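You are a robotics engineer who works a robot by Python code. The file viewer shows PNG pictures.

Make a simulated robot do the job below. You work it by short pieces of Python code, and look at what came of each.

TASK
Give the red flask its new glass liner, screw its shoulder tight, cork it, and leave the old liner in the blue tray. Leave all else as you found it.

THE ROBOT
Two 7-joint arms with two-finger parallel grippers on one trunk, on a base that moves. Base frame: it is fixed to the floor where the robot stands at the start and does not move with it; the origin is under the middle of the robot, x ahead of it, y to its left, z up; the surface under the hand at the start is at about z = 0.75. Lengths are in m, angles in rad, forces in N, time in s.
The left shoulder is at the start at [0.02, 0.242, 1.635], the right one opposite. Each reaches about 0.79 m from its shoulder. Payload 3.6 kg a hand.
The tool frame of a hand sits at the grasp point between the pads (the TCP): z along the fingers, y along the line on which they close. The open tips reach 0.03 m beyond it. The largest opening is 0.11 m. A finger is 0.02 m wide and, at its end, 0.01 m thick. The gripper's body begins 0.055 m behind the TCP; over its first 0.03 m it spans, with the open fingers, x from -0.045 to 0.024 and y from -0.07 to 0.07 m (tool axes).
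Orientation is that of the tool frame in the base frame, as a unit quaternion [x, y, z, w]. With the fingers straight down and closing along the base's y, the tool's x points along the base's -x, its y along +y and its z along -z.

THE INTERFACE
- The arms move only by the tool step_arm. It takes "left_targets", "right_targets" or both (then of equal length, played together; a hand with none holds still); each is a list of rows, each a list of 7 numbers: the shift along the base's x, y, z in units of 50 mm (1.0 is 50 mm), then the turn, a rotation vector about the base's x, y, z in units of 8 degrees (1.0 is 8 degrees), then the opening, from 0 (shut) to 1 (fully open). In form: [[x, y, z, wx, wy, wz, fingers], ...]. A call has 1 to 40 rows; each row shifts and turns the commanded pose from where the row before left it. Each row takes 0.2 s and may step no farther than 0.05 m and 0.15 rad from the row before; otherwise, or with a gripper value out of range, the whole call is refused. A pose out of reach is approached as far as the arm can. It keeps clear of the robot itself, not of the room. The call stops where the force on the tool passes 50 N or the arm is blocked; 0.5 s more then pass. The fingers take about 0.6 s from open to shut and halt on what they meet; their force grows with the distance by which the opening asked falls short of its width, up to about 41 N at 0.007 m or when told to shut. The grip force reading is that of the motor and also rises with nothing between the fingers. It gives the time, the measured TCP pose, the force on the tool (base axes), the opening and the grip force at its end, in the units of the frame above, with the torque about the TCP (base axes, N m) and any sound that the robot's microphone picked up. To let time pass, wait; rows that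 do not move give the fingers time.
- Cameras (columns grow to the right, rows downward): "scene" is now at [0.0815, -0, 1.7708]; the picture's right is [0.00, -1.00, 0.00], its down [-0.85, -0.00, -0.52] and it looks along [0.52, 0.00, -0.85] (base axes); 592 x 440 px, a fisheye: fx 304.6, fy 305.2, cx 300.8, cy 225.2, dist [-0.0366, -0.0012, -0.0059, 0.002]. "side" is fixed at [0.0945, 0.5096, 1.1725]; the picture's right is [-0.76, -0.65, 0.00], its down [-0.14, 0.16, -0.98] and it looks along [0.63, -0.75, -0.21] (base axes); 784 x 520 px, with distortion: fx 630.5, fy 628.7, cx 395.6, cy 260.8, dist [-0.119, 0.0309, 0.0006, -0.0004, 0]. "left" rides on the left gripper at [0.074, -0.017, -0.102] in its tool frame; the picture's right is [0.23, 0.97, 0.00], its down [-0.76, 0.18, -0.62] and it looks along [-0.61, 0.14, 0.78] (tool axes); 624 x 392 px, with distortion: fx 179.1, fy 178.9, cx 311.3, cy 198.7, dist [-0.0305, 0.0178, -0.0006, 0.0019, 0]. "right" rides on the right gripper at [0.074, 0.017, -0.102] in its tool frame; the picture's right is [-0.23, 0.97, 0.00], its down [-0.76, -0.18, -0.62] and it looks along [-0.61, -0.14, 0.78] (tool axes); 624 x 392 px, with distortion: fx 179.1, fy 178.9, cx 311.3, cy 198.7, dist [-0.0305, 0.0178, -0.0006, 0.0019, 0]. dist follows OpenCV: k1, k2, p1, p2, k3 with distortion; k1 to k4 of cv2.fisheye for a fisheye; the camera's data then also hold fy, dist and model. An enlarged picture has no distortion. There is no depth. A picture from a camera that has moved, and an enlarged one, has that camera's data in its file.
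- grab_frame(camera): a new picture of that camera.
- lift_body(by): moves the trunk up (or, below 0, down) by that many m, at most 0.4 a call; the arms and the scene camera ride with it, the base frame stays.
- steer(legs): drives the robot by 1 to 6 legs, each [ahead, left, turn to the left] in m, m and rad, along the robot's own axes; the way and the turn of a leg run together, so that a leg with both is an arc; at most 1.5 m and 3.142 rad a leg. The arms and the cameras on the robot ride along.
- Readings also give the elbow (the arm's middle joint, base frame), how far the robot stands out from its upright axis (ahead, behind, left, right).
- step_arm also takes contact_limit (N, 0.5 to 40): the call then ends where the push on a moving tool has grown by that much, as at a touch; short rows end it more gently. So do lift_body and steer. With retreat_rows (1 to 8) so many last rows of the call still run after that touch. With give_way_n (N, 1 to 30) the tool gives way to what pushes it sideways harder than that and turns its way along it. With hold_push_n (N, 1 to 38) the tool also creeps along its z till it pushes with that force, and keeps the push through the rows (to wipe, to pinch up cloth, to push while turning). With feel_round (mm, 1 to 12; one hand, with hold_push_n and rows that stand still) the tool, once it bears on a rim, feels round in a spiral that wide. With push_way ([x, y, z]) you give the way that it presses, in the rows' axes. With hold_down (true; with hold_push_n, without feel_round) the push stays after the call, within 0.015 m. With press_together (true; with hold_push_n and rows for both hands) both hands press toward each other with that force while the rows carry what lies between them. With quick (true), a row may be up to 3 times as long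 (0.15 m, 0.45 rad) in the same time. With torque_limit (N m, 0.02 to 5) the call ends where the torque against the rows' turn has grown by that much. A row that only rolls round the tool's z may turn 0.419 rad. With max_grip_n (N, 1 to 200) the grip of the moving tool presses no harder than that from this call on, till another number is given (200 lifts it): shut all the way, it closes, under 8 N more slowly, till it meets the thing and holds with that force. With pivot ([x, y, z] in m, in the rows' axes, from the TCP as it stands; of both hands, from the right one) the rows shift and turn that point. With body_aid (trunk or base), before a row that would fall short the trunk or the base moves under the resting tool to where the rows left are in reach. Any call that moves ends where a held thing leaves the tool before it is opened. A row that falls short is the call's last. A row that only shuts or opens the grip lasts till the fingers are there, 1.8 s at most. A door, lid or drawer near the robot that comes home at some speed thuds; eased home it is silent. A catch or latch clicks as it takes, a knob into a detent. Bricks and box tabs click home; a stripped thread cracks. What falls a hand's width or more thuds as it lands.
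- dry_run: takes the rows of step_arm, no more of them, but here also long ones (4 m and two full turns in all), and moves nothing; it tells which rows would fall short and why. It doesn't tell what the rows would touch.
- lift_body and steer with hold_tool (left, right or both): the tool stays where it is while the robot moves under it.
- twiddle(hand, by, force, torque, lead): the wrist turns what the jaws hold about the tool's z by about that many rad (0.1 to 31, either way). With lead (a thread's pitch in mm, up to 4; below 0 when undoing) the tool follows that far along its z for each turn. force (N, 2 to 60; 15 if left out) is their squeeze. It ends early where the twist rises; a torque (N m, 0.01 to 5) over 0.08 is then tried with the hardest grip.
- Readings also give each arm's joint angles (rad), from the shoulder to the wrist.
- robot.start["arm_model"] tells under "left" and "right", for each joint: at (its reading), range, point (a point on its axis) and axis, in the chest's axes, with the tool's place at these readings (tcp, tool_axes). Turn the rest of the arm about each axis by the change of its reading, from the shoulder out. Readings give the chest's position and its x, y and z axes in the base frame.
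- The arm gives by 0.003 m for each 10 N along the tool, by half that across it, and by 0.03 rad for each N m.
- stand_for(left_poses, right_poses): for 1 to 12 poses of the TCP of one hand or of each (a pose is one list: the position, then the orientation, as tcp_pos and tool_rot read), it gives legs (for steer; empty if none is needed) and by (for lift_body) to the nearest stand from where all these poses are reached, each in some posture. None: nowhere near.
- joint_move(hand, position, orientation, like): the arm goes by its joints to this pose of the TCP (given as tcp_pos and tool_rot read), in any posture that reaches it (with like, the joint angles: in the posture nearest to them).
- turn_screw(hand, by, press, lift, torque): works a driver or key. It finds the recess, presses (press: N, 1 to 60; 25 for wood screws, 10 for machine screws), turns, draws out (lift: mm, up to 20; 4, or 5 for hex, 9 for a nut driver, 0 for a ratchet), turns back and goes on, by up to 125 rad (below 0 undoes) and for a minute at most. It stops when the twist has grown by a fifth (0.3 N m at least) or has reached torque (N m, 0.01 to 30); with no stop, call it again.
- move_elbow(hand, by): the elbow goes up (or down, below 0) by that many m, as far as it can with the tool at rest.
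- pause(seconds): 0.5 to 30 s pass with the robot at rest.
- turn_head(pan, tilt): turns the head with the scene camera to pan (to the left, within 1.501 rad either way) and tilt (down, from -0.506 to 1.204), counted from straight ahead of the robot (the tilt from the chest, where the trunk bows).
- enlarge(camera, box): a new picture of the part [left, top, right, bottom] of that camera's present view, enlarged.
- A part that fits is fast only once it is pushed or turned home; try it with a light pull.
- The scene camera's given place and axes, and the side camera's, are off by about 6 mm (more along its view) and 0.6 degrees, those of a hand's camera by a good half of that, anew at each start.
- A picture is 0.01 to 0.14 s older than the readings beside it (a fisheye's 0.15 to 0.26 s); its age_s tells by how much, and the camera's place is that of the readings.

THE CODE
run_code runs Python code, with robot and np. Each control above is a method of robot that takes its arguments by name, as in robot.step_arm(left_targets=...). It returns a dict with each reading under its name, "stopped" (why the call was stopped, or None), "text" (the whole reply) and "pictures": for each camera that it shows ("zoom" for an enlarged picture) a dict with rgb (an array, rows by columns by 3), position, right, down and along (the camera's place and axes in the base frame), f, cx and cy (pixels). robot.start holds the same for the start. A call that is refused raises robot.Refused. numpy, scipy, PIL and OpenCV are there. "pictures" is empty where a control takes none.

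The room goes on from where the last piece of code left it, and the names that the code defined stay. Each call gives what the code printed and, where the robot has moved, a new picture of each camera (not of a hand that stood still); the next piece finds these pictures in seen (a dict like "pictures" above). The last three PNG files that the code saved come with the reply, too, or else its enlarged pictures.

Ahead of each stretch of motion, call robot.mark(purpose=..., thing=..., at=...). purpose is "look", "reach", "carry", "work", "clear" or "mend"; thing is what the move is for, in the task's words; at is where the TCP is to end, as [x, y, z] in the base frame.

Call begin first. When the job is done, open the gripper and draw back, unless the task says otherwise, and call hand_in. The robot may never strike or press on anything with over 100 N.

Request:
begin()

```text
The code runs in /workdir/runs/start0.
time_s: 0.0
left_tcp_pos: [0.397, 0.1052, 1.1647]
left_tool_rot: [0.0, 1.0, 0.0, 0.0]
left_wrist_force: [-1.0, -0.9, 0.1]
left_moment: [-0.03, 0.02, -0.05]
left_finger_gap: 0.1105
left_finger_force: 0.0
left_joint angles: [0.26, -0.086, -0.342, 1.445, 0.744, -2.129, 1.087]
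left_elbow: [0.1273, 0.2048, 1.3419]
right_tcp_pos: [0.369, -0.1822, 1.0851]
right_tool_rot: [0.0, 1.0, -0.001, 0.0]
right_wrist_force: [-0.4, 0.3, -0.6]
right_moment: [0.04, -0.01, -0.01]
right_finger_gap: 0.1102
right_finger_force: 0.0
right_joint angles: [0.129, -0.014, -0.18, 1.356, 0.569, -1.794, 0.738]
right_elbow: [0.0884, -0.2292, 1.3256]
trunk travel left (down, up): [-0.748, 0.015]
robot x, y, heading: [-0.0001, -0.0006, -0.0]
stands out: [0.456, 0.279, 0.299, 0.296]
chest position: [0.0001, -0.0011, 1.6351]
chest axes: [[1.0, 0.0, 0.0], [0.0, 1.0, 0.0], [0.0, 0.0, 1.0]]
head pan, tilt: [0.0, 1.025]
at 0 s; pictures: scene, right, left, side
```

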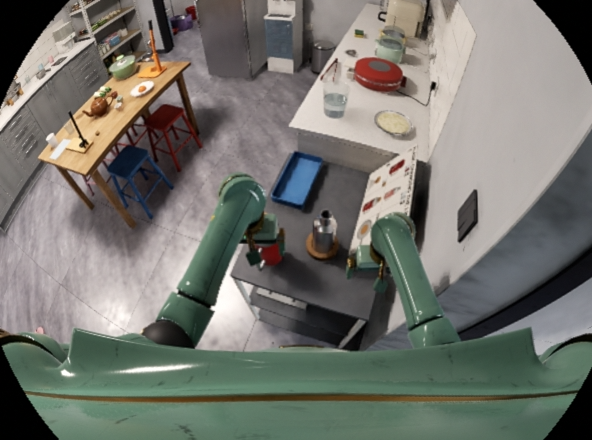

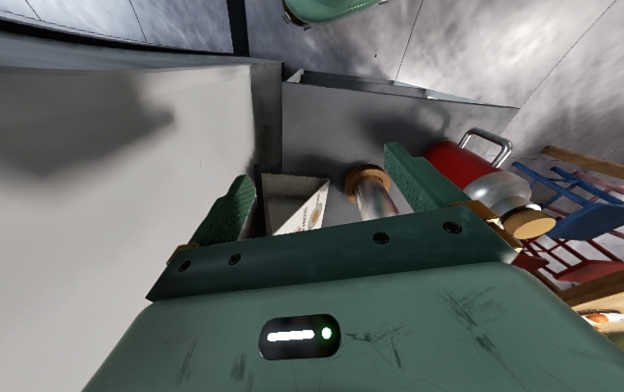

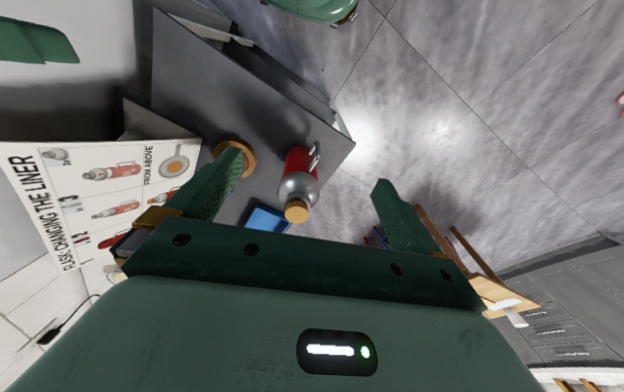

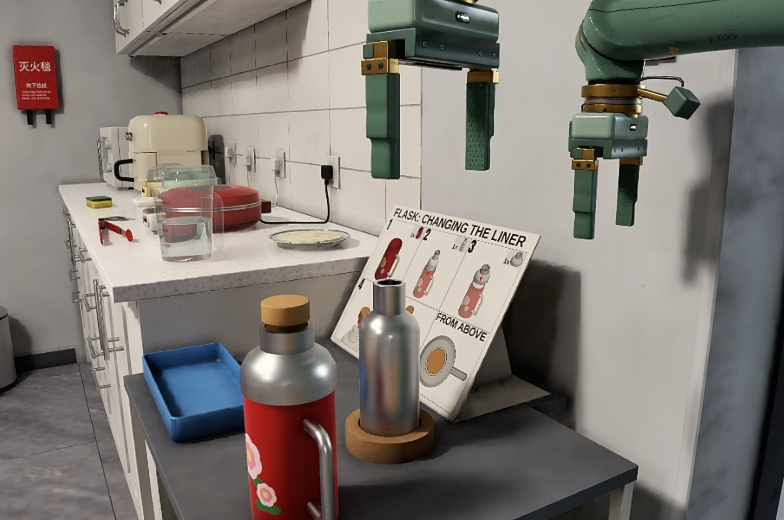

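```python
from PIL import Image
import pickle
def sv(p,name): Image.fromarray(p['rgb']).save(name)
Z={}
for name,cam,box in [('card','side',[325,195,555,425]),('flask','side',[200,270,460,520]),('scene','scene',[220,140,430,330])]:
    r=robot.enlarge(camera=cam,box=box); Z[name]=r['pictures']['zoom']; sv(Z[name],name+'.png')
    print({k:v for k,v in Z[name].items() if k!='rgb'},Z[name]['rgb'].shape)
print(robot.start.keys()); print(robot.start['arm_model'])
print({k:v for k,v in robot.start['pictures']['side'].items() if k!='rgb'})
```

```text
{'position': array([0.0945, 0.5096, 1.1725]), 'right': array([-0.7622, -0.6474,  0.    ]), 'down': array([-0.1359,  0.16  , -0.9777]), 'along': array([ 0.633 , -0.7452, -0.2099]), 'f': 1403.6, 'cx': 290.9, 'cy': 148.3, 'age_s': 0.03} (521, 784, 3)
{'position': array([0.0945, 0.5096, 1.1725]), 'right': array([-0.7622, -0.6474,  0.    ]), 'down': array([-0.1359,  0.16  , -0.9777]), 'along': array([ 0.633 , -0.7452, -0.2099]), 'f': 1268.4, 'cx': 528.5, 'cy': -18.7, 'age_s': 0.03} (521, 784, 3)
{'position': array([ 0.0815, -0.    ,  1.7708]), 'right': array([ 6.e-04, -1.e+00,  0.e+00]), 'down': array([-8.545e-01, -5.000e-04, -5.194e-01]), 'along': array([ 5.194e-01,  3.000e-04, -8.545e-01]), 'f': 774.9, 'cx': 221.0, 'cy': 265.7, 'age_s': 0.249} (592, 592, 3)
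dict_keys(['stopped', 'text', 'time_s', 'left_tcp_pos', 'left_tool_rot', 'left_wrist_force', 'left_moment', 'left_finger_gap', 'left_finger_force', 'left_joint angles', 'left_elbow', 'right_tcp_pos', 'right_tool_rot', 'right_wrist_force', 'right_moment', 'right_finger_gap', 'right_finger_force', 'right_joint angles', 'right_elbow', 'trunk travel left (down, up)', 'robot x, y, heading', 'stands out', 'chest position', 'chest axes', 'head pan, tilt', 'pictures', 'arm_model'])
{'left': {'at': [0.26005, -0.085, -0.34261, 1.44513, 0.74334, -2.1293, 1.08786], 'range': [[-1.15192, 2.96706], [-0.40143, 2.56563], [-2.56563, 2.56563], [0.03491, 2.51327], [-2.86234, 2.86234], [-2.86234, 2.86234], [-3.00197, 3.00197]], 'point': [[0.0195, 0.1737, 0.0003], [0.0195, 0.2418, 0.0003], [0.0435, 0.2338, -0.0899], [0.1258, 0.2055, -0.2923], [0.2155, 0.1727, -0.3076], [0.3972, 0.1056, -0.2788], [0.3972, 0.1056, -0.3338]], 'axis': [[0.0, -1.0, 0.0], [0.9663, 0.0, 0.2574], [-0.2564, 0.085, 0.9628], [-0.3452, -0.9385, -0.0091], [-0.9279, 0.3427, -0.1471], [-0.7669, -0.4021, 0.5002], [0.0001, 0.0001, 1.0]], 'slides': [False, False, False, False, False, False, False], 'tcp': [0.3972, 0.1056, -0.4688], 'tool_axes': [[-1.0, 0.0, 0.0001], [0.0, 1.0, -0.0001], [-0.0001, -0.0001, -1.0]]}, 'right': {'at': [0.12985, -0.01361, -0.17942, 1.35542, 0.56933, -1.79333, 0.73793], 'range': [[-1.15192, 2.96706], [-0.40143, 2.56563], [-2.56563, 2.56563], [0.03491, 2.51327], [-2.86234, 2.86234], [-2.86234, 2.86234], [-3.00197, 3.00197]], 'point': [[0.0195, -0.1736, 0.0003], [0.0195, -0.2417, 0.0003], [0.0317, -0.2404, -0.0925], [0.0885, -0.2322, -0.3053], [0.1764, -0.2166, -0.3421], [0.3685, -0.182, -0.3587], [0.3685, -0.182, -0.4137]], 'axis': [[0.0, -1.0, 0.0], [-0.9915, 0.0, -0.1298], [0.1298, 0.0135, -0.9914],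 [0.1786, -0.9839, 0.01], [0.9805, 0.1772, -0.0847], [0.5826, -0.6406, -0.5002], [-0.0001, 0.0, -1.0]], 'slides': [False, False, False, False, False, False, False], 'tcp': [0.3685, -0.182, -0.5487], 'tool_axes': [[-1.0, -0.0001, 0.0001], [-0.0001, 1.0, 0.0], [-0.0001, 0.0, -1.0]]}}
{'position': array([0.0945, 0.5096, 1.1725]), 'right': array([-0.7622, -0.6474,  0.    ]), 'down': array([-0.1359,  0.16  , -0.9777]), 'along': array([ 0.633 , -0.7452, -0.2099]), 'f': 630.5, 'cx': 395.6, 'cy': 260.8, 'fy': 628.7, 'dist': array([-0.119 ,  0.0309,  0.0006, -0.0004,  0.    ]), 'model': 'radial', 'age_s': 0.03}
at 0 s; pictures: card.png, flask.png, scene.png
```

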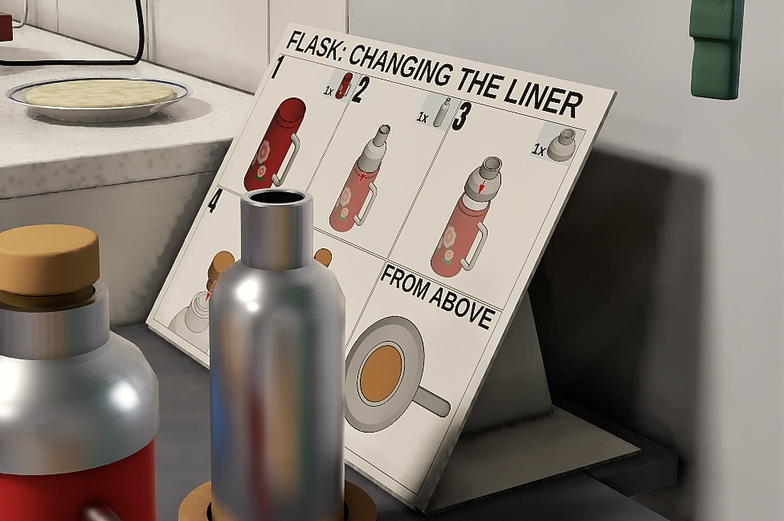

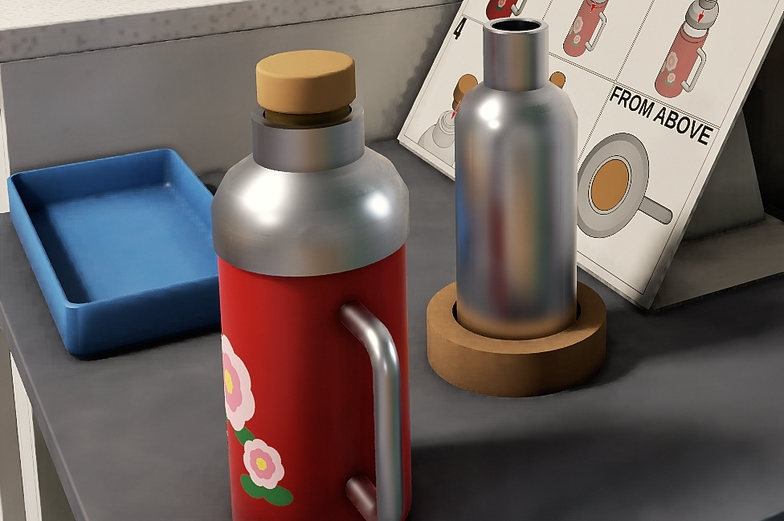

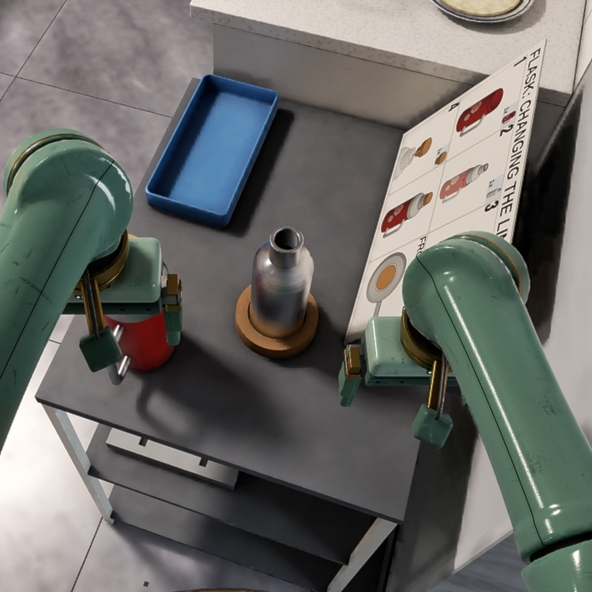

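```python
for name,cam,box in [('card2','scene',[350,150,420,250]),('lf','left',[255,130,345,230]),('rf','right',[410,110,570,250])]:
    r=robot.enlarge(camera=cam,box=box); Z[name]=r['pictures']['zoom']; sv(Z[name],name+'.png')
    print({k:v for k,v in Z[name].items() if k!='rgb'},Z[name]['rgb'].shape)
```

```text
{'position': array([ 0.0815, -0.    ,  1.7708]), 'right': array([ 6.e-04, -1.e+00,  0.e+00]), 'down': array([-8.545e-01, -5.000e-04, -5.194e-01]), 'along': array([ 5.194e-01,  3.000e-04, -8.545e-01]), 'f': 1670.9, 'cx': -196.5, 'cy': 447.8, 'age_s': 0.249} (592, 592, 3)
{'position': array([0.3233, 0.0886, 1.2681]), 'right': array([-2.295e-01,  9.733e-01,  3.000e-04]), 'down': array([0.7615, 0.1795, 0.6228]), 'along': array([ 0.6062,  0.1431, -0.7823]), 'f': 690.3, 'cx': 356.3, 'cy': 266.8, 'age_s': 0.034} (388, 624, 3)
{'position': array([ 0.2949, -0.1653,  1.1862]), 'right': array([2.260e-01, 9.742e-01, 6.000e-04]), 'down': array([ 0.761 , -0.1769,  0.6241]), 'along': array([ 0.6081, -0.1407, -0.7813]), 'f': 491.9, 'cx': -172.7, 'cy': 245.7, 'age_s': 0.048} (388, 624, 3)
at 0 s; pictures: card2.png, lf.png, rf.png
```

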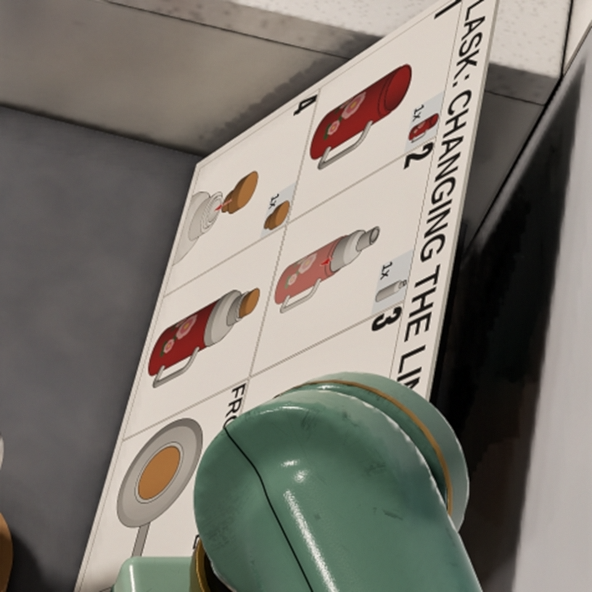

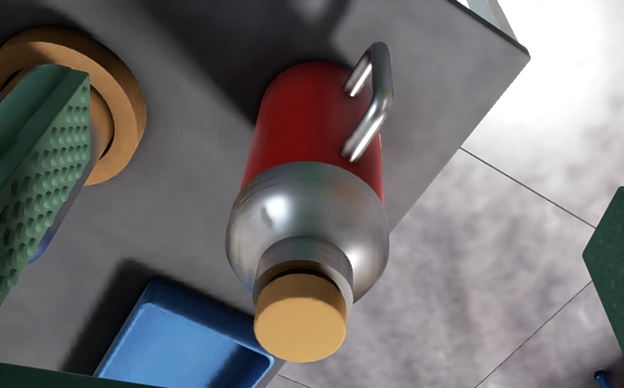

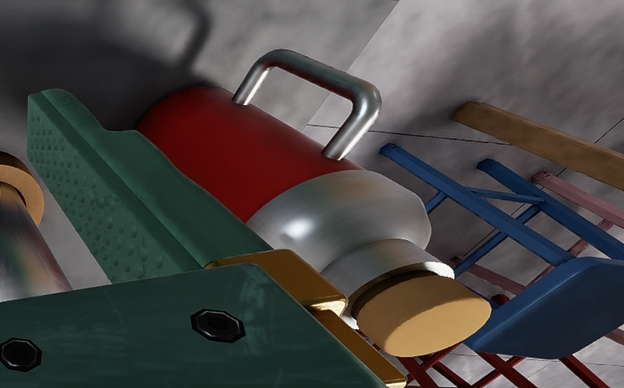

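```python
import cv2
from scipy.spatial.transform import Rotation as R
from scipy.optimize import least_squares
np.set_printoptions(precision=4,suppress=True,linewidth=150)
def ray(p,u,v):
    if 'dist' in p:
        K=np.array([[p['f'],0,p['cx']],[0,p['fy'],p['cy']],[0,0,1.]])
        pt=np.array([[[u,v]]],float)
        if p['model']=='radial': x,y=cv2.undistortPoints(pt,K,np.array(p['dist']))[0,0]
        else: x,y=cv2.fisheye.undistortPoints(pt,K,np.array(p['dist']))[0,0]
    else: x=(u-p['cx'])/p['f']; y=(v-p['cy'])/p['f']
    d=x*np.array(p['right'])+y*np.array(p['down'])+np.array(p['along'])
    return np.array(p['position']),d/np.linalg.norm(d)
def proj(p,P):
    P=np.atleast_2d(P)-np.array(p['position'])
    C=np.stack([P@p['right'],P@p['down'],P@p['along']],1)
    if 'dist' in p:
        K=np.array([[p['f'],0,p['cx']],[0,p['fy'],p['cy']],[0,0,1.]])
        if p['model']=='radial': return cv2.projectPoints(C,np.zeros(3),np.zeros(3),K,np.array(p['dist']))[0][:,0]
        return cv2.fisheye.projectPoints(C[None],np.zeros(3),np.zeros(3),K,np.array(p['dist']))[0][0]
    return np.stack([p['cx']+p['f']*C[:,0]/C[:,2],p['cy']+p['f']*C[:,1]/C[:,2]],1)
def onz(p,u,v,z):
    o,d=ray(p,u,v); return o+d*(z-o[2])/d[2]
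def tri(*obs):
    A=np.zeros((3,3));b=np.zeros(3);rs=[ray(*o) for o in obs]
    for o,d in rs:
        M=np.eye(3)-np.outer(d,d);A+=M;b+=M@o
    X=np.linalg.solve(A,b)
    return X,[round(float(np.linalg.norm(np.cross(X-o,d))),4) for o,d in rs]
print('cork top',tri((Z['flask'],306,66),(Z['lf'],300,329),(Z['rf'],440,327)))
print('cork top hands',tri((Z['lf'],300,329),(Z['rf'],440,327)))
print('liner top',tri((Z['flask'],516,24),(Z['scene'],286.5,239.5)))
S0=robot.start['pictures']
print('cart corner near right',tri((S0['side'],638,466),(Z['scene'],403,521)))
print('cart corner near left',tri((Z['lf'],529,53),(Z['scene'],35,397)))
for nm,a,b in [('tray nl',(72,307),(146,194)),('tray fl',(7,177),(205,73)),('tray fr',(172,148),(279,92))]:
    print(nm,tri((Z['flask'],*a),(Z['scene'],*b)))
for name,cam,box in [('ftop','side',[230,285,350,415]),('ltop','side',[340,270,440,370]),('lbot','side',[330,380,450,475])]:
    r=robot.enlarge(camera=cam,box=box); Z[name]=r['pictures']['zoom']; sv(Z[name],name+'.png')
```

```text
cork top (array([0.5735, 0.1185, 1.0012]), [0.0026, 0.0035, 0.0018])
cork top hands (array([0.5731, 0.1182, 1.0033]), [0.0024, 0.0024])
liner top (array([ 0.6031, -0.0791,  0.9772]), [0.0016, 0.0016])
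cart corner near right (array([ 0.3182, -0.2336,  0.7502]), [0.0001, 0.0001])
cart corner near left (array([0.4835, 0.2583, 0.7634]), [0.0021, 0.0021])
tray nl (array([0.8111, 0.1199, 0.7914]), [0.0029, 0.0029])
tray fl (array([1.0713, 0.0291, 0.791 ]), [0.001, 0.001])
tray fr (array([ 1.0239, -0.0984,  0.793 ]), [0.0004, 0.0004])
at 0 s; pictures: ftop.png, ltop.png, lbot.png
```

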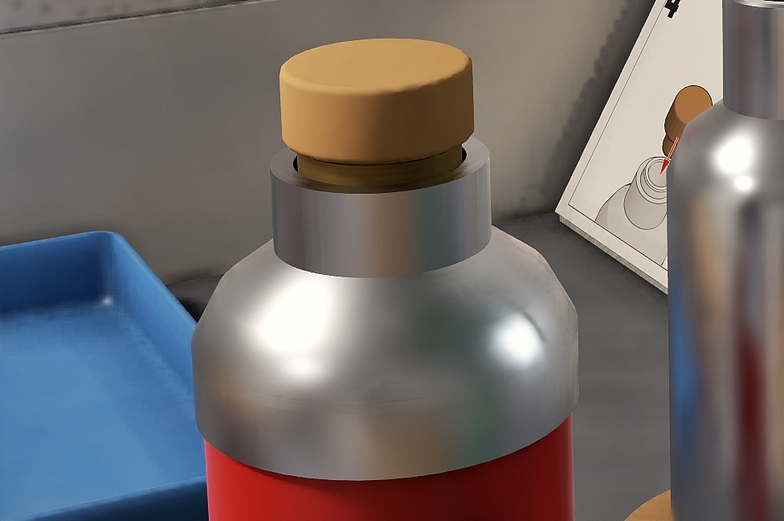

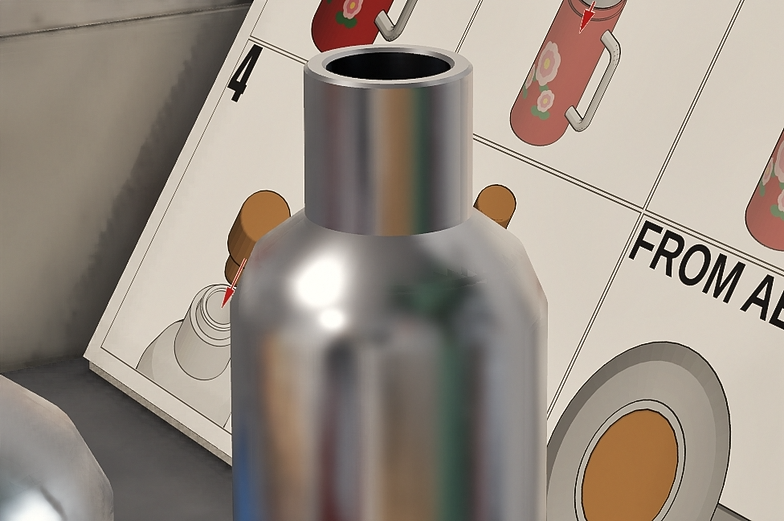

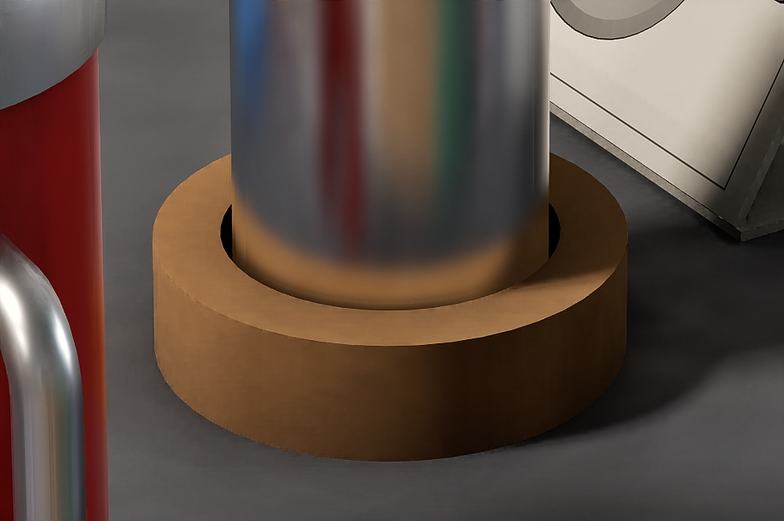

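```python
def circ(c,r,n=90):
    t=np.linspace(0,2*np.pi,n); return np.stack([c[0]+r*np.cos(t),c[1]+r*np.sin(t),np.full(n,c[2])],1)
def edge_circle(p,l,r_,axis):
    # left/right extreme pixels of a level circle; gives radius, z, lateral centre at the distance of axis
    o,d1=ray(p,*l);_,d2=ray(p,*r_)
    D=np.linalg.norm(np.array(axis)-o[:2])
    a1=np.arctan2(d1[1],d1[0]);a2=np.arctan2(d2[1],d2[0])
    h=abs(a1-a2)/2;am=(a1+a2)/2
    z=[o[2]+d[2]/np.linalg.norm(d[:2])*D*np.cos(h) for d in(d1,d2)]
    return round(2*D*np.sin(h),4),np.round(z,4),o[:2]+D*np.array([np.cos(am),np.sin(am)])
def front_z(p,uv,axis,rad):
    o,d=ray(p,*uv);D=np.linalg.norm(np.array(axis)-o[:2])-rad
    return round(o[2]+d[2]/np.linalg.norm(d[:2])*D,4)
F=(0.5735,0.1185);L=(0.6031,-0.0791)
p=Z['ftop']
print('cork top',edge_circle(p,(279,76),(473,62),F),'bottom front',front_z(p,(376,164),F,0.022))
print('old neck',edge_circle(p,(297,166),(462,158),F))
print('collar',edge_circle(p,(270,170),(490,153),F),front_z(p,(382,193),F,0.025),front_z(p,(382,277),F,0.025))
print('shoulder',edge_circle(p,(191,345),(578,318),F),edge_circle(p,(195,415),(579,392),F),front_z(p,(388,480),F,0.044))
print('case',edge_circle(p,(206,490),(574,470),F))
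p=Z['ltop']
print('neck',edge_circle(p,(304,67),(473,68),L),'inner',edge_circle(p,(324,65),(455,66),L),front_z(p,(388,235),L,0.019))
print('body',edge_circle(p,(231,320),(548,320),L))
p=Z['lbot']
print('ring',edge_circle(p,(152,235),(628,235),L),edge_circle(p,(220,232),(560,232),L),front_z(p,(390,461),L,0.055))
print('body',edge_circle(p,(231,100),(550,100),L))
print('handle top corner',tri((Z['flask'],385,343),(Z['lf'],382,103),(Z['rf'],367,100)))
print('handle top root',tri((Z['flask'],350,314),(Z['lf'],350,154),(Z['rf'],334,153)))
print('handle low root',tri((Z['flask'],356,489),(Z['lf'],351,91),(Z['rf'],242,100)))
for nm,uv in [('nl',(35,397)),('nr',(403,521)),('fl',(193,78))]: print(nm,onz(Z['scene'],*uv,0.75))
for nm,uv in [('tray nr',(226,214)),('nl',(146,194)),('fl',(205,73)),('fr',(279,92))]: print(nm,onz(Z['scene'],*uv,0.791))
for nm,uv in [('card near',(345,341)),('card far',(403,133))]: print(nm,onz(Z['scene'],*uv,0.755))
print('card top far',tri((Z['card'],289,23),(Z['scene'],546,39)))
print('card top near', onz(Z['card'],616,91,0.99))
```

```text
cork top (np.float64(0.0488), array([0.9987, 0.9999]), array([0.5729, 0.1177])) bottom front 0.9808
old neck (np.float64(0.0418), array([0.9746, 0.9743]), array([0.5729, 0.1178]))
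collar (np.float64(0.0558), array([0.9741, 0.9754]), array([0.5728, 0.1176])) 0.9742 0.9523
shoulder (np.float64(0.0993), array([0.9294, 0.9297]), array([0.5728, 0.1176])) (np.float64(0.0992), array([0.9102, 0.9089]), array([0.5728, 0.1177])) 0.9066
case (np.float64(0.0957), array([0.8891, 0.8867]), array([0.5728, 0.1177]))
neck (np.float64(0.0416), array([0.9768, 0.9764]), array([ 0.6042, -0.0781])) inner (np.float64(0.0322), array([0.9772, 0.9769]), array([ 0.604 , -0.0783])) 0.9394
body (np.float64(0.0792), array([0.9122, 0.9119]), array([ 0.6041, -0.0782]))
ring (np.float64(0.1192), array([0.7836, 0.783 ]), array([ 0.6042, -0.0781])) (np.float64(0.0853), array([0.7832, 0.7827]), array([ 0.6042, -0.0781])) 0.7506
body (np.float64(0.0793), array([0.8185, 0.8181]), array([ 0.6041, -0.0782]))
handle top corner (array([0.4936, 0.1431, 0.8851]), [0.0012, 0.0021, 0.0021])
handle top root (array([0.5292, 0.1336, 0.8865]), [0.0016, 0.0027, 0.0014])
handle low root (array([0.5299, 0.1337, 0.7916]), [0.0024, 0.0029, 0.0009])
nl [0.4871 0.2602 0.75  ]
nr [ 0.3184 -0.2336  0.75  ]
fl [1.099  0.0512 0.75  ]
tray nr [ 0.7704 -0.0073  0.791 ]
nl [0.8085 0.118  0.791 ]
fl [1.0701 0.0285 0.791 ]
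fr [ 1.0253 -0.0988  0.791 ]
card near [ 0.5714 -0.1793  0.755 ]
card far [ 0.965  -0.3111  0.755 ]
card top far (array([ 0.9093, -0.4492,  1.0169]), [0.0016, 0.0016])
card top near [ 0.5905 -0.4585  0.99  ]
at 0 s; pictures: none, as the robot has not moved
```

```python
U=np.array([np.cos(np.radians(-18.9)),np.sin(np.radians(-18.9)),0]);V=np.array([-U[1],U[0],0]);EZ=np.array([0,0,1.])
def uvz(u,v,z): return u*U+v*V+z*EZ
def touv(P): return np.array([P[:2]@U[:2],P[:2]@V[:2]])
def frame(z,x):
    z=np.array(z,float);z/=np.linalg.norm(z);x=np.array(x,float);x-=z*(x@z);x/=np.linalg.norm(x)
    return R.from_matrix(np.stack([x,np.cross(z,x),z],1))
def pose(P,r): return list(map(float,P))+list(map(float,r.as_quat()))
dn=frame(-EZ,[-1,0,0])
for nm,kw in [('R flask',dict(right_poses=[pose([.573,.118,.97],dn)])),('L flask',dict(left_poses=[pose([.573,.118,.97],dn)])),
  ('L tray',dict(left_poses=[pose([.83,.04,.80],dn)])),
  ('all',dict(right_poses=[pose([.573,.118,.97],dn),pose([.573,.118,1.17],dn),pose([.603,-.079,.96],dn),pose([.83,.04,.80],dn)],left_poses=[pose([.573,.118,.84],frame(-V,EZ))])),
  ('all2',dict(left_poses=[pose([.573,.118,.97],dn),pose([.573,.118,1.17],dn),pose([.603,-.079,.96],dn),pose([.83,.04,.80],dn)],right_poses=[pose([.573,.118,.84],frame(-V,EZ))]))]:
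    try: print(nm,robot.stand_for(**kw)['text'])
    except Exception as e: print(nm,e)
for nm,uv in [('blue stool',(152,218)),('blue stool2',(173,188)),('table leg',(133,227)),('red stool',(199,157)),('pink',(40,331))]: 
    P=onz(S0['scene'],*uv,0);print(nm,P,touv(P))
P=tri((S0['side'],113,288),(S0['scene'],289.5,126));print('counter corner',P,touv(P[0]))
for uv in [(325,23),(300,17),(355,15)]: print('base',onz(S0['left'],*uv,0.15),onz(S0['left'],*uv,0.25))
for name,cam,box in [('inset','side',[400,215,530,305]),('floor','scene',[20,130,300,360]),('base','left',[220,0,400,110])]:
    r=robot.enlarge(camera=cam,box=box); Z[name]=r['pictures']['zoom']; sv(Z[name],name+'.png')
```

```text
R flask legs: [[0.15, 0.15, 0.0]]
by: -0.3
L flask legs: [[0.075, 0.0, 0.0]]
by: -0.4
L tray legs: [[0.15, 0.0, 0.0], [0.0, 0.0, -0.524]]
by: -0.6
all legs: [[0.15, 0.15, 0.0], [0.0, 0.0, 0.262]]
by: -0.6
all2 legs: [[0.6, 0.525, 0.0], [0.0, 0.0, -1.571]]
by: -0.5
blue stool [1.2211 1.132  0.    ] [0.7886 1.4665]
blue stool2 [1.5034 1.0192 0.    ] [1.0923 1.4512]
table leg [1.141  1.2871 0.    ] [0.6625 1.5873]
red stool [ 1.8319  0.8632 -0.    ] [1.4536 1.41  ]
pink [0.1759 2.0699 0.    ] [-0.504   2.0153]
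counter corner (array([1.1098, 0.0503, 0.9088]), [0.0009, 0.0009]) [1.0337 0.4071]
base [0.1899 0.1192 0.15  ] [0.2019 0.1165 0.25  ]
base [0.1971 0.0058 0.15  ] [0.2084 0.0132 0.25  ]
base [0.1363 0.2412 0.15  ] [0.153  0.2275 0.25  ]
at 0 s; pictures: scene, side, inset.png, floor.png, base.png
```

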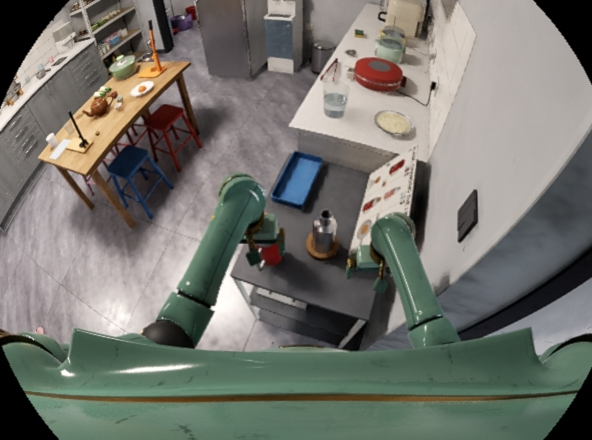

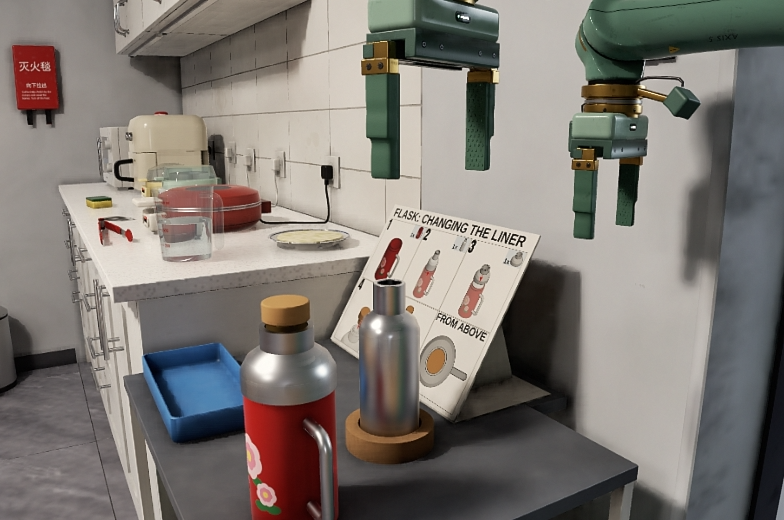

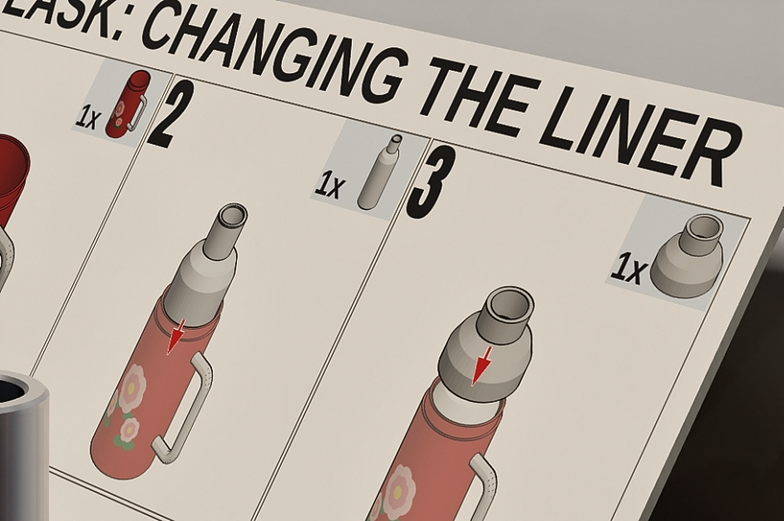

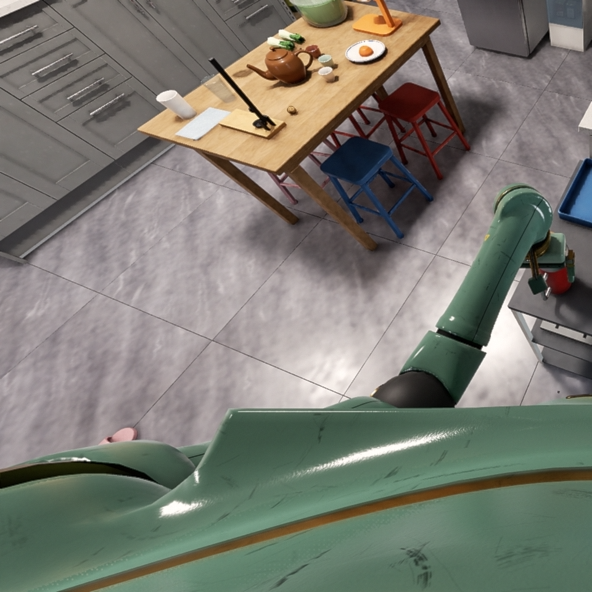

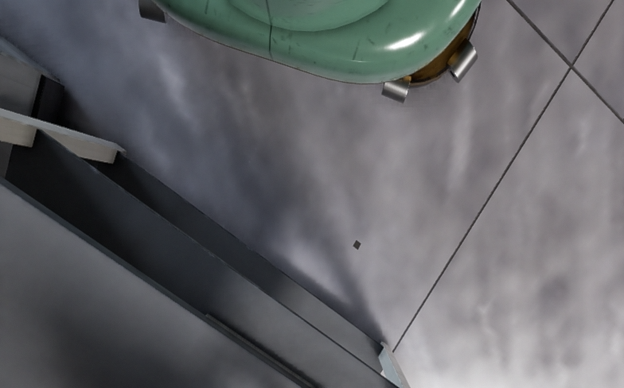

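```python
AM=robot.start['arm_model']
def rod(a,t):
    K=np.array([[0,-a[2],a[1]],[a[2],0,-a[0]],[-a[1],a[0],0]]);return np.eye(3)+np.sin(t)*K+(1-np.cos(t))*K@K
def fk(h,q):
    m=AM[h];Rm=np.eye(3);t=np.zeros(3);pts=[]
    for i in range(7):
        a=np.array(m['axis'][i]);a/=np.linalg.norm(a);p=np.array(m['point'][i]);pts.append(Rm@p+t)
        Ri=rod(a,q[i]-m['at'][i]);t=t+Rm@(p-Ri@p);Rm=Rm@Ri
    return Rm@np.array(m['tcp'])+t,Rm@np.array(m['tool_axes']).T,pts
def ik(h,P,Rt,q0=None):
    m=AM[h];rg=np.array(m['range']);qn=np.array([0.6,0.35,0,1.4,0,0,0]);w=np.array([1,2,1,0,.3,.3,.1])*1e-3
    if q0 is None:q0=np.array(m['at'])
    def f(q):
        p,r,_=fk(h,q);return np.r_[p-P,0.2*R.from_matrix(r@Rt.T).as_rotvec(),w*(q-qn)]
    s=least_squares(f,np.clip(q0,rg[:,0]+.06,rg[:,1]-.06),bounds=(rg[:,0]+.05,rg[:,1]-.05),max_nfev=60)
    return s.x,np.linalg.norm(s.fun[:6])
def test(u0,v0,hd,by,poses):
    C=uvz(u0,v0,1.635+by);Rc=R.from_euler('z',hd-18.9,degrees=True).as_matrix()
    for nm,h,P,r in poses:
        q,e=ik(h,Rc.T@(P-C),Rc.T@r.as_matrix());el=Rc@fk(h,q)[2][3]+C
        print(f'  {nm:10s} {h[0]} err {e:.4f}',np.round(q,2),'elbow',np.round(touv(el),2),round(el[2],2))
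c45=np.sqrt(.5)
poses=[('hold','right',uvz(.504,.305,.84),frame(-V,EZ)),
('collar','left',uvz(.504,.297,.98),frame(-EZ,V)),
('high','left',uvz(.504,.297,1.17),frame(-EZ,V)),
('old45','left',uvz(.504,.297,.97),frame(-U-EZ,EZ)),
('old45hi','left',uvz(.504,.297,1.17),frame(-U-EZ,EZ)),
('tray45','left',uvz(.77,.307,.80),frame(U-EZ,-EZ)),
('old15','left',uvz(.504,.297,.97),frame(-U-.27*EZ,EZ)),
('old15hi','left',uvz(.504,.297,1.17),frame(-U-.27*EZ,EZ)),
('tray15','left',uvz(.77,.307,.80),frame(.27*U-EZ,-U)),
('new','left',uvz(.596,.121,.975),frame(-EZ,V)),
('new30','left',uvz(.596,.121,.975),frame(-EZ-.58*V,-V)),
('put','left',uvz(.65,.31,.81),frame(-EZ,V))]
for st in [(0.5,0.72,-90,-0.35),(0.55,0.74,-100,-0.38),(0.55,0.80,-100,-0.40)]:
    print(st);test(*st,poses)
```

```text
(0.5, 0.72, -90, -0.35)
  hold       r err 0.0000 [ 0.1  -0.07 -0.92  1.05 -1.52 -1.14 -0.77] elbow [0.3  0.65] 0.98
  collar     l err 0.0000 [ 0.8   0.01 -0.88  1.48  1.7  -2.58  2.03] elbow [0.72 0.46] 1.08
  high       l err 0.0000 [ 1.37  0.1  -1.06  1.53  2.55 -2.79  2.54] elbow [0.75 0.39] 1.24
  old45      l err 0.0000 [ 0.5   0.21 -0.58  1.63  1.61 -1.72  2.8 ] elbow [0.79 0.53] 1.03
  old45hi    l err 0.0000 [ 1.57  0.61 -1.51  1.81  2.2  -1.06  2.95] elbow [0.9  0.43] 1.29
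  tray45     l err 0.0000 [ 0.36  0.06 -0.51  1.13  0.29 -2.2   2.76] elbow [0.75 0.57] 1.0
  old15      l err 0.0000 [ 0.37  0.23 -0.47  1.46  2.   -1.41  2.23] elbow [0.8  0.56] 1.01
  old15hi    l err 0.0000 [ 0.63  0.28 -0.43  1.83  2.01 -1.53  2.88] elbow [0.82 0.5 ] 1.06
  tray15     l err 0.0000 [ 0.29  0.2  -0.33  1.4   0.73 -2.08  2.54] elbow [0.79 0.59] 1.0
  new        l err 0.0048 [ 1.27 -0.24 -0.05  0.19  0.52 -1.75  0.78] elbow [0.67 0.4 ] 1.22
  new30      l err 0.0949 [ 0.63 -0.35  0.32  1.22  0.3  -1.32  2.95] elbow [0.64 0.5 ] 1.06
  put        l err 0.0000 [ 0.36  0.17 -0.55  1.43  1.01 -2.03  1.18] elbow [0.78 0.57] 1.0
(0.55, 0.74, -100, -0.38)
  hold       r err 0.0000 [ 0.09 -0.07 -0.83  1.18  1.03  0.82  1.8 ] elbow [0.34 0.71] 0.95
  collar     l err 0.0000 [ 0.88  0.07 -0.85  1.49  1.85 -2.67  2.25] elbow [0.74 0.43] 1.07
  high       l err 0.0000 [ 1.45  0.16 -1.05  1.47  2.63 -2.81  2.66] elbow [0.75 0.37] 1.23
  old45      l err 0.0001 [ 0.41 -0.   -0.24  1.72  1.49 -2.05  2.95] elbow [0.75 0.53] 0.98
  old45hi    l err 0.0895 [ 0.6  -0.35  0.04  1.88  1.48 -2.39  2.95] elbow [0.65 0.51] 1.03
  tray45     l err 0.0000 [ 0.31  0.08 -0.39  1.3   0.46 -2.5   2.95] elbow [0.78 0.56] 0.97
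  old15      l err 0.0000 [ 0.34  0.28 -0.4   1.61  1.88 -1.29  2.36] elbow [0.84 0.54] 0.98
  old15hi    l err 0.0000 [ 0.74  0.48 -0.54  1.91  1.92 -1.24  2.95] elbow [0.88 0.45] 1.06
  tray15     l err 0.0000 [ 0.23  0.24 -0.27  1.58  0.9  -2.33  2.81] elbow [0.83 0.57] 0.96
  new        l err 0.0000 [ 1.18 -0.08 -0.3   0.5   0.94 -2.06  1.08] elbow [0.7  0.39] 1.16
  new30      l err 0.0000 [ 0.9   0.24 -0.77  1.3   0.92 -1.8  -1.78] elbow [0.79 0.42] 1.08
  put        l err 0.0000 [ 0.34  0.23 -0.49  1.56  1.13 -2.19  1.43] elbow [0.82 0.54] 0.97
(0.55, 0.8, -100, -0.4)
  hold       r err 0.0000 [ 0.24 -0.13 -0.79  1.04  1.1   0.75  1.82] elbow [0.35 0.72] 0.94
  collar     l err 0.0000 [ 0.98 -0.02 -0.73  1.21  1.69 -2.59  1.98] elbow [0.71 0.48] 1.08
  high       l err 0.0000 [ 1.52  0.07 -1.01  1.13  2.51 -2.81  2.39] elbow [0.73 0.43] 1.24
  old45      l err 0.0000 [ 0.66  0.18 -0.45  1.48  1.61 -1.79  2.88] elbow [0.79 0.52] 1.01
  old45hi    l err 0.0725 [ 0.91 -0.35  0.2   1.49  1.47 -2.49  2.95] elbow [0.64 0.51] 1.08
  tray45     l err 0.0000 [ 0.51  0.07 -0.4   1.06  0.43 -2.39  2.86] elbow [0.76 0.56] 0.98
  old15      l err 0.0000 [ 0.52  0.23 -0.38  1.37  1.95 -1.38  2.33] elbow [0.81 0.55] 0.98
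  old15hi    l err 0.0000 [ 0.81  0.27 -0.35  1.64  1.97 -1.55  2.93] elbow [0.81 0.49] 1.05
  tray15     l err 0.0001 [ 0.42  0.21 -0.24  1.36  0.86 -2.28  2.71] elbow [0.82 0.58] 0.97
  new        l err 0.0342 [ 1.37 -0.08 -0.45  0.19  0.94 -1.72  0.87] elbow [0.69 0.44] 1.2
  new30      l err 0.0001 [ 1.15  0.2  -0.96  0.92  1.03 -1.55 -1.93] elbow [0.77 0.45] 1.12
  put        l err 0.0000 [ 0.52  0.18 -0.46  1.34  1.12 -2.16  1.32] elbow [0.8  0.56] 0.98
at 0 s; pictures: none, as the robot has not moved
```

```python
for name,cam,box in [('grip','side',[330,0,720,260]),('handle','side',[270,400,370,520])]:
    r=robot.enlarge(camera=cam,box=box); Z[name]=r['pictures']['zoom']; sv(Z[name],name+'.png')
robot.mark(purpose='look',thing='floor beside the cart',at=[0.397,0.105,1.165])
r=robot.turn_head(pan=1.3,tilt=1.025);print(r['text'])
```

```text
time_s: 1.9
left_tcp_pos: [0.397, 0.1052, 1.1647]
left_tool_rot: [0.0, 1.0, 0.0, 0.0]
left_wrist_force: [-0.6, 0.8, -0.3]
left_moment: [0.0, 0.02, -0.02]
left_finger_gap: 0.1105
left_finger_force: 0.0
left_joint angles: [0.26, -0.086, -0.342, 1.445, 0.744, -2.129, 1.087]
left_elbow: [0.1273, 0.2048, 1.3419]
right_tcp_pos: [0.369, -0.1822, 1.0851]
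right_tool_rot: [0.0, 1.0, -0.001, 0.0]
right_wrist_force: [-0.5, 0.6, 0.5]
right_moment: [0.01, 0.04, -0.04]
right_finger_gap: 0.1102
right_finger_force: 0.1
right_joint angles: [0.129, -0.014, -0.18, 1.356, 0.569, -1.794, 0.738]
right_elbow: [0.0884, -0.2292, 1.3256]
trunk travel left (down, up): [-0.748, 0.015]
robot x, y, heading: [-0.0001, -0.0006, -0.0]
stands out: [0.456, 0.279, 0.299, 0.296]
chest position: [0.0001, -0.0011, 1.6351]
chest axes: [[1.0, 0.0, 0.0], [0.0, 1.0, 0.0], [0.0, 0.0, 1.0]]
head pan, tilt: [1.302, 1.025]
at 2 s; pictures: scene, side, grip.png, handle.png
```

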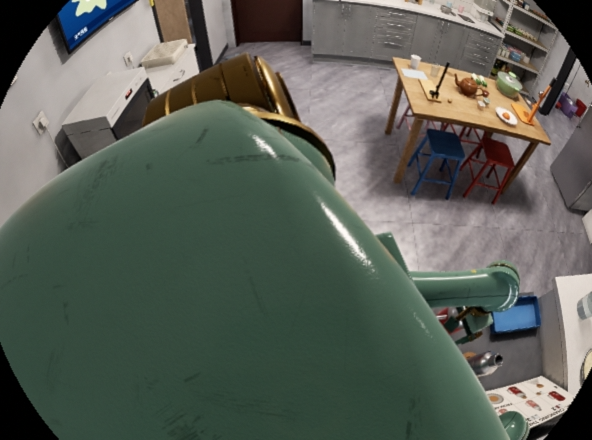

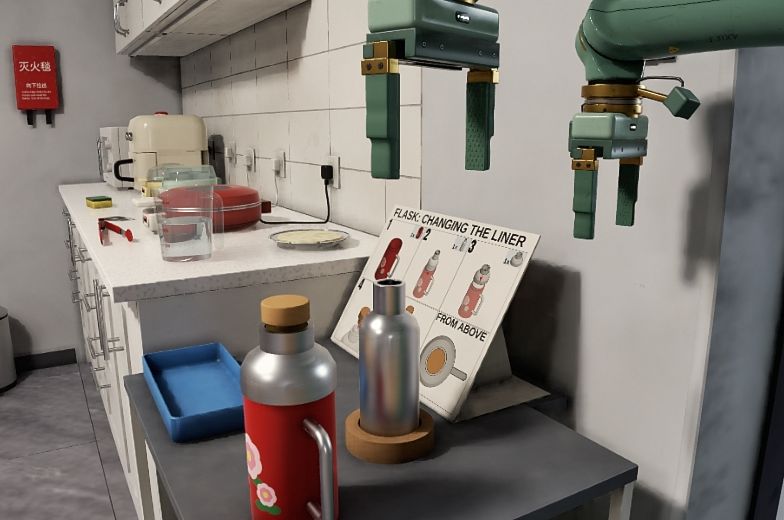

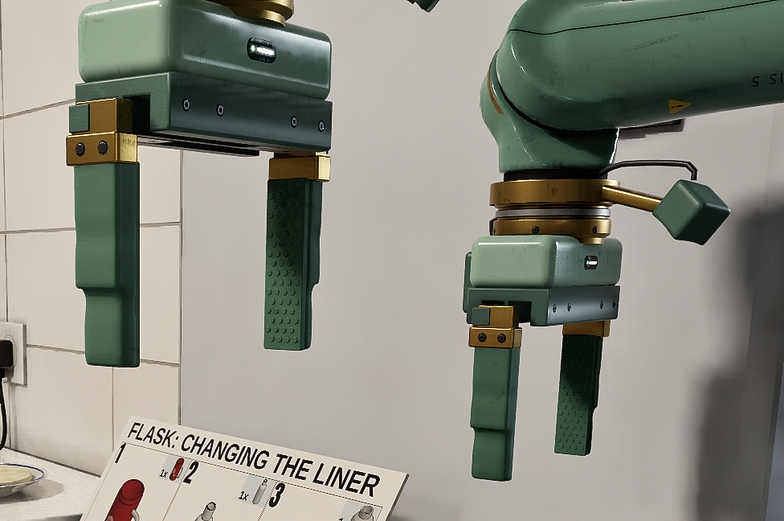

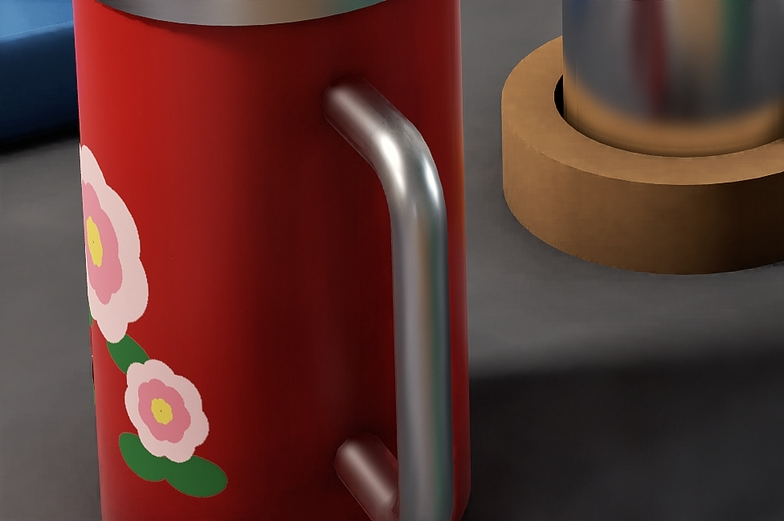

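```python
p=seen['scene']
for nm,uv,z in [('appl',(148,72),.9),('appl2',(110,125),.9),('wall floor',(229,47),0),('appl wall',(62,125),.9)]:
    P=onz(p,*uv,z);print(nm,touv(P))
def arcleg(a,b):
    th=np.radians(b[2]-a[2]);h=np.radians(a[2])
    d=np.array([[np.cos(h),np.sin(h)],[-np.sin(h),np.cos(h)]])@(np.array(b[:2])-a[:2])
    M=np.eye(2) if abs(th)<1e-6 else np.array([[np.sin(th),np.cos(th)-1],[1-np.cos(th),np.sin(th)]])/th
    return [*map(float,np.linalg.solve(M,d)),float(th)]
def arcpath(a,leg,n=12):
    out=[];P=np.array(a[:2],float);h=np.radians(a[2])
    for i in range(n*20):
        P=P+np.array([[np.cos(h),-np.sin(h)],[np.sin(h),np.cos(h)]])@np.array(leg[:2])/(n*20);h+=leg[2]/(n*20)
        if i%20==19: out.append([*P,np.degrees(h),np.hypot(max(0.376-P[0],0),max(P[1]-0.404,0))])
    return np.array(out)
leg=arcleg((0,0,18.9),(0.5,0.90,-95));print(leg);print(arcpath((0,0,18.9),leg))
# side camera check against the known finger tips
for h,pts in [('left',[[.397,.1052+.06,1.1347],[.397,.1052-.06,1.1347]]),('right',[[.369,-.1822+.06,1.0551],[.369,-.1822-.06,1.0551]])]:
    print(h,proj(Z['grip'],pts))
print('bar',tri((Z['handle'],422,330),(Z['rf'],325,72),(Z['lf'],382,75)))
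```

```text
appl [-1.1269  1.7449]
appl2 [-1.1214  1.1872]
wall floor [-1.2264  3.9683]
appl wall [-1.6464  1.2796]
[-0.190893449810131, 1.2058809537541566, -1.9879300180215413]
[[ -0.0403   0.0933   9.4083   0.4163]
 [ -0.0647   0.1919  -0.0833   0.4407]
 [ -0.0725   0.2933  -9.575    0.4485]
 [ -0.0635   0.3945 -19.0667   0.4395]
 [ -0.038    0.4928 -28.5583   0.4234]
 [  0.0035   0.5856 -38.05     0.4144]
 [  0.0597   0.6703 -47.5417   0.4135]
 [  0.1291   0.7446 -57.0333   0.4207]
 [  0.2097   0.8064 -66.525    0.4354]
 [  0.2995   0.854  -76.0167   0.4565]
 [  0.3959   0.8862 -85.5083   0.4822]
 [  0.4963   0.9021 -95.       0.4981]]
left [[111.7186 366.9056]
 [284.8699 350.3269]]
right [[487.7552 479.8135]
 [567.9316 454.584 ]]
bar (array([0.4911, 0.1448, 0.8459]), [0.0007, 0.0027, 0.0028])
at 2 s; pictures: none, as the robot has not moved
```

```python
robot.mark(purpose='reach',thing='red flask',at=[0.70,0.29,1.165])
r=robot.turn_head(pan=0.0,tilt=0.95)
r=robot.steer(legs=[leg]);print(r['text']);last=r
print(touv(np.array(r['robot x, y, heading'])),np.degrees(r['robot x, y, heading'][2])+18.9)
```

```text
time_s: 12.3
left_tcp_pos: [0.705, 0.2814, 1.1644]
left_tool_rot: [0.84, 0.542, 0.0, 0.0]
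left_wrist_force: [-0.4, -0.2, -0.6]
left_moment: [0.04, 0.02, 0.01]
left_finger_gap: 0.1105
left_finger_force: 0.0
left_joint angles: [0.26, -0.086, -0.342, 1.443, 0.744, -2.128, 1.087]
left_elbow: [0.9074, 0.4867, 1.3391]
right_tcp_pos: [0.4531, 0.4257, 1.086]
right_tool_rot: [0.84, 0.543, 0.0, 0.0]
right_wrist_force: [0.3, 0.9, -0.4]
right_moment: [0.02, 0.03, 0.05]
right_finger_gap: 0.1102
right_finger_force: 0.1
right_joint angles: [0.131, -0.014, -0.18, 1.354, 0.569, -1.792, 0.738]
right_elbow: [0.5184, 0.7014, 1.3305]
trunk travel left (down, up): [-0.748, 0.015]
robot x, y, heading: [0.7696, 0.6842, -1.997]
stands out: [0.456, 0.29, 0.3, 0.295]
chest position: [0.7725, 0.687, 1.6345]
chest axes: [[-0.4106, -0.9118, 0.0001], [0.9118, -0.4106, -0.0003], [0.0004, -0.0001, 1.0]]
head pan, tilt: [0.002, 0.948]
cut short: leg 1
[0.5065 0.8966] -95.51967168762542
at 12 s; pictures: scene, right, left, side
```

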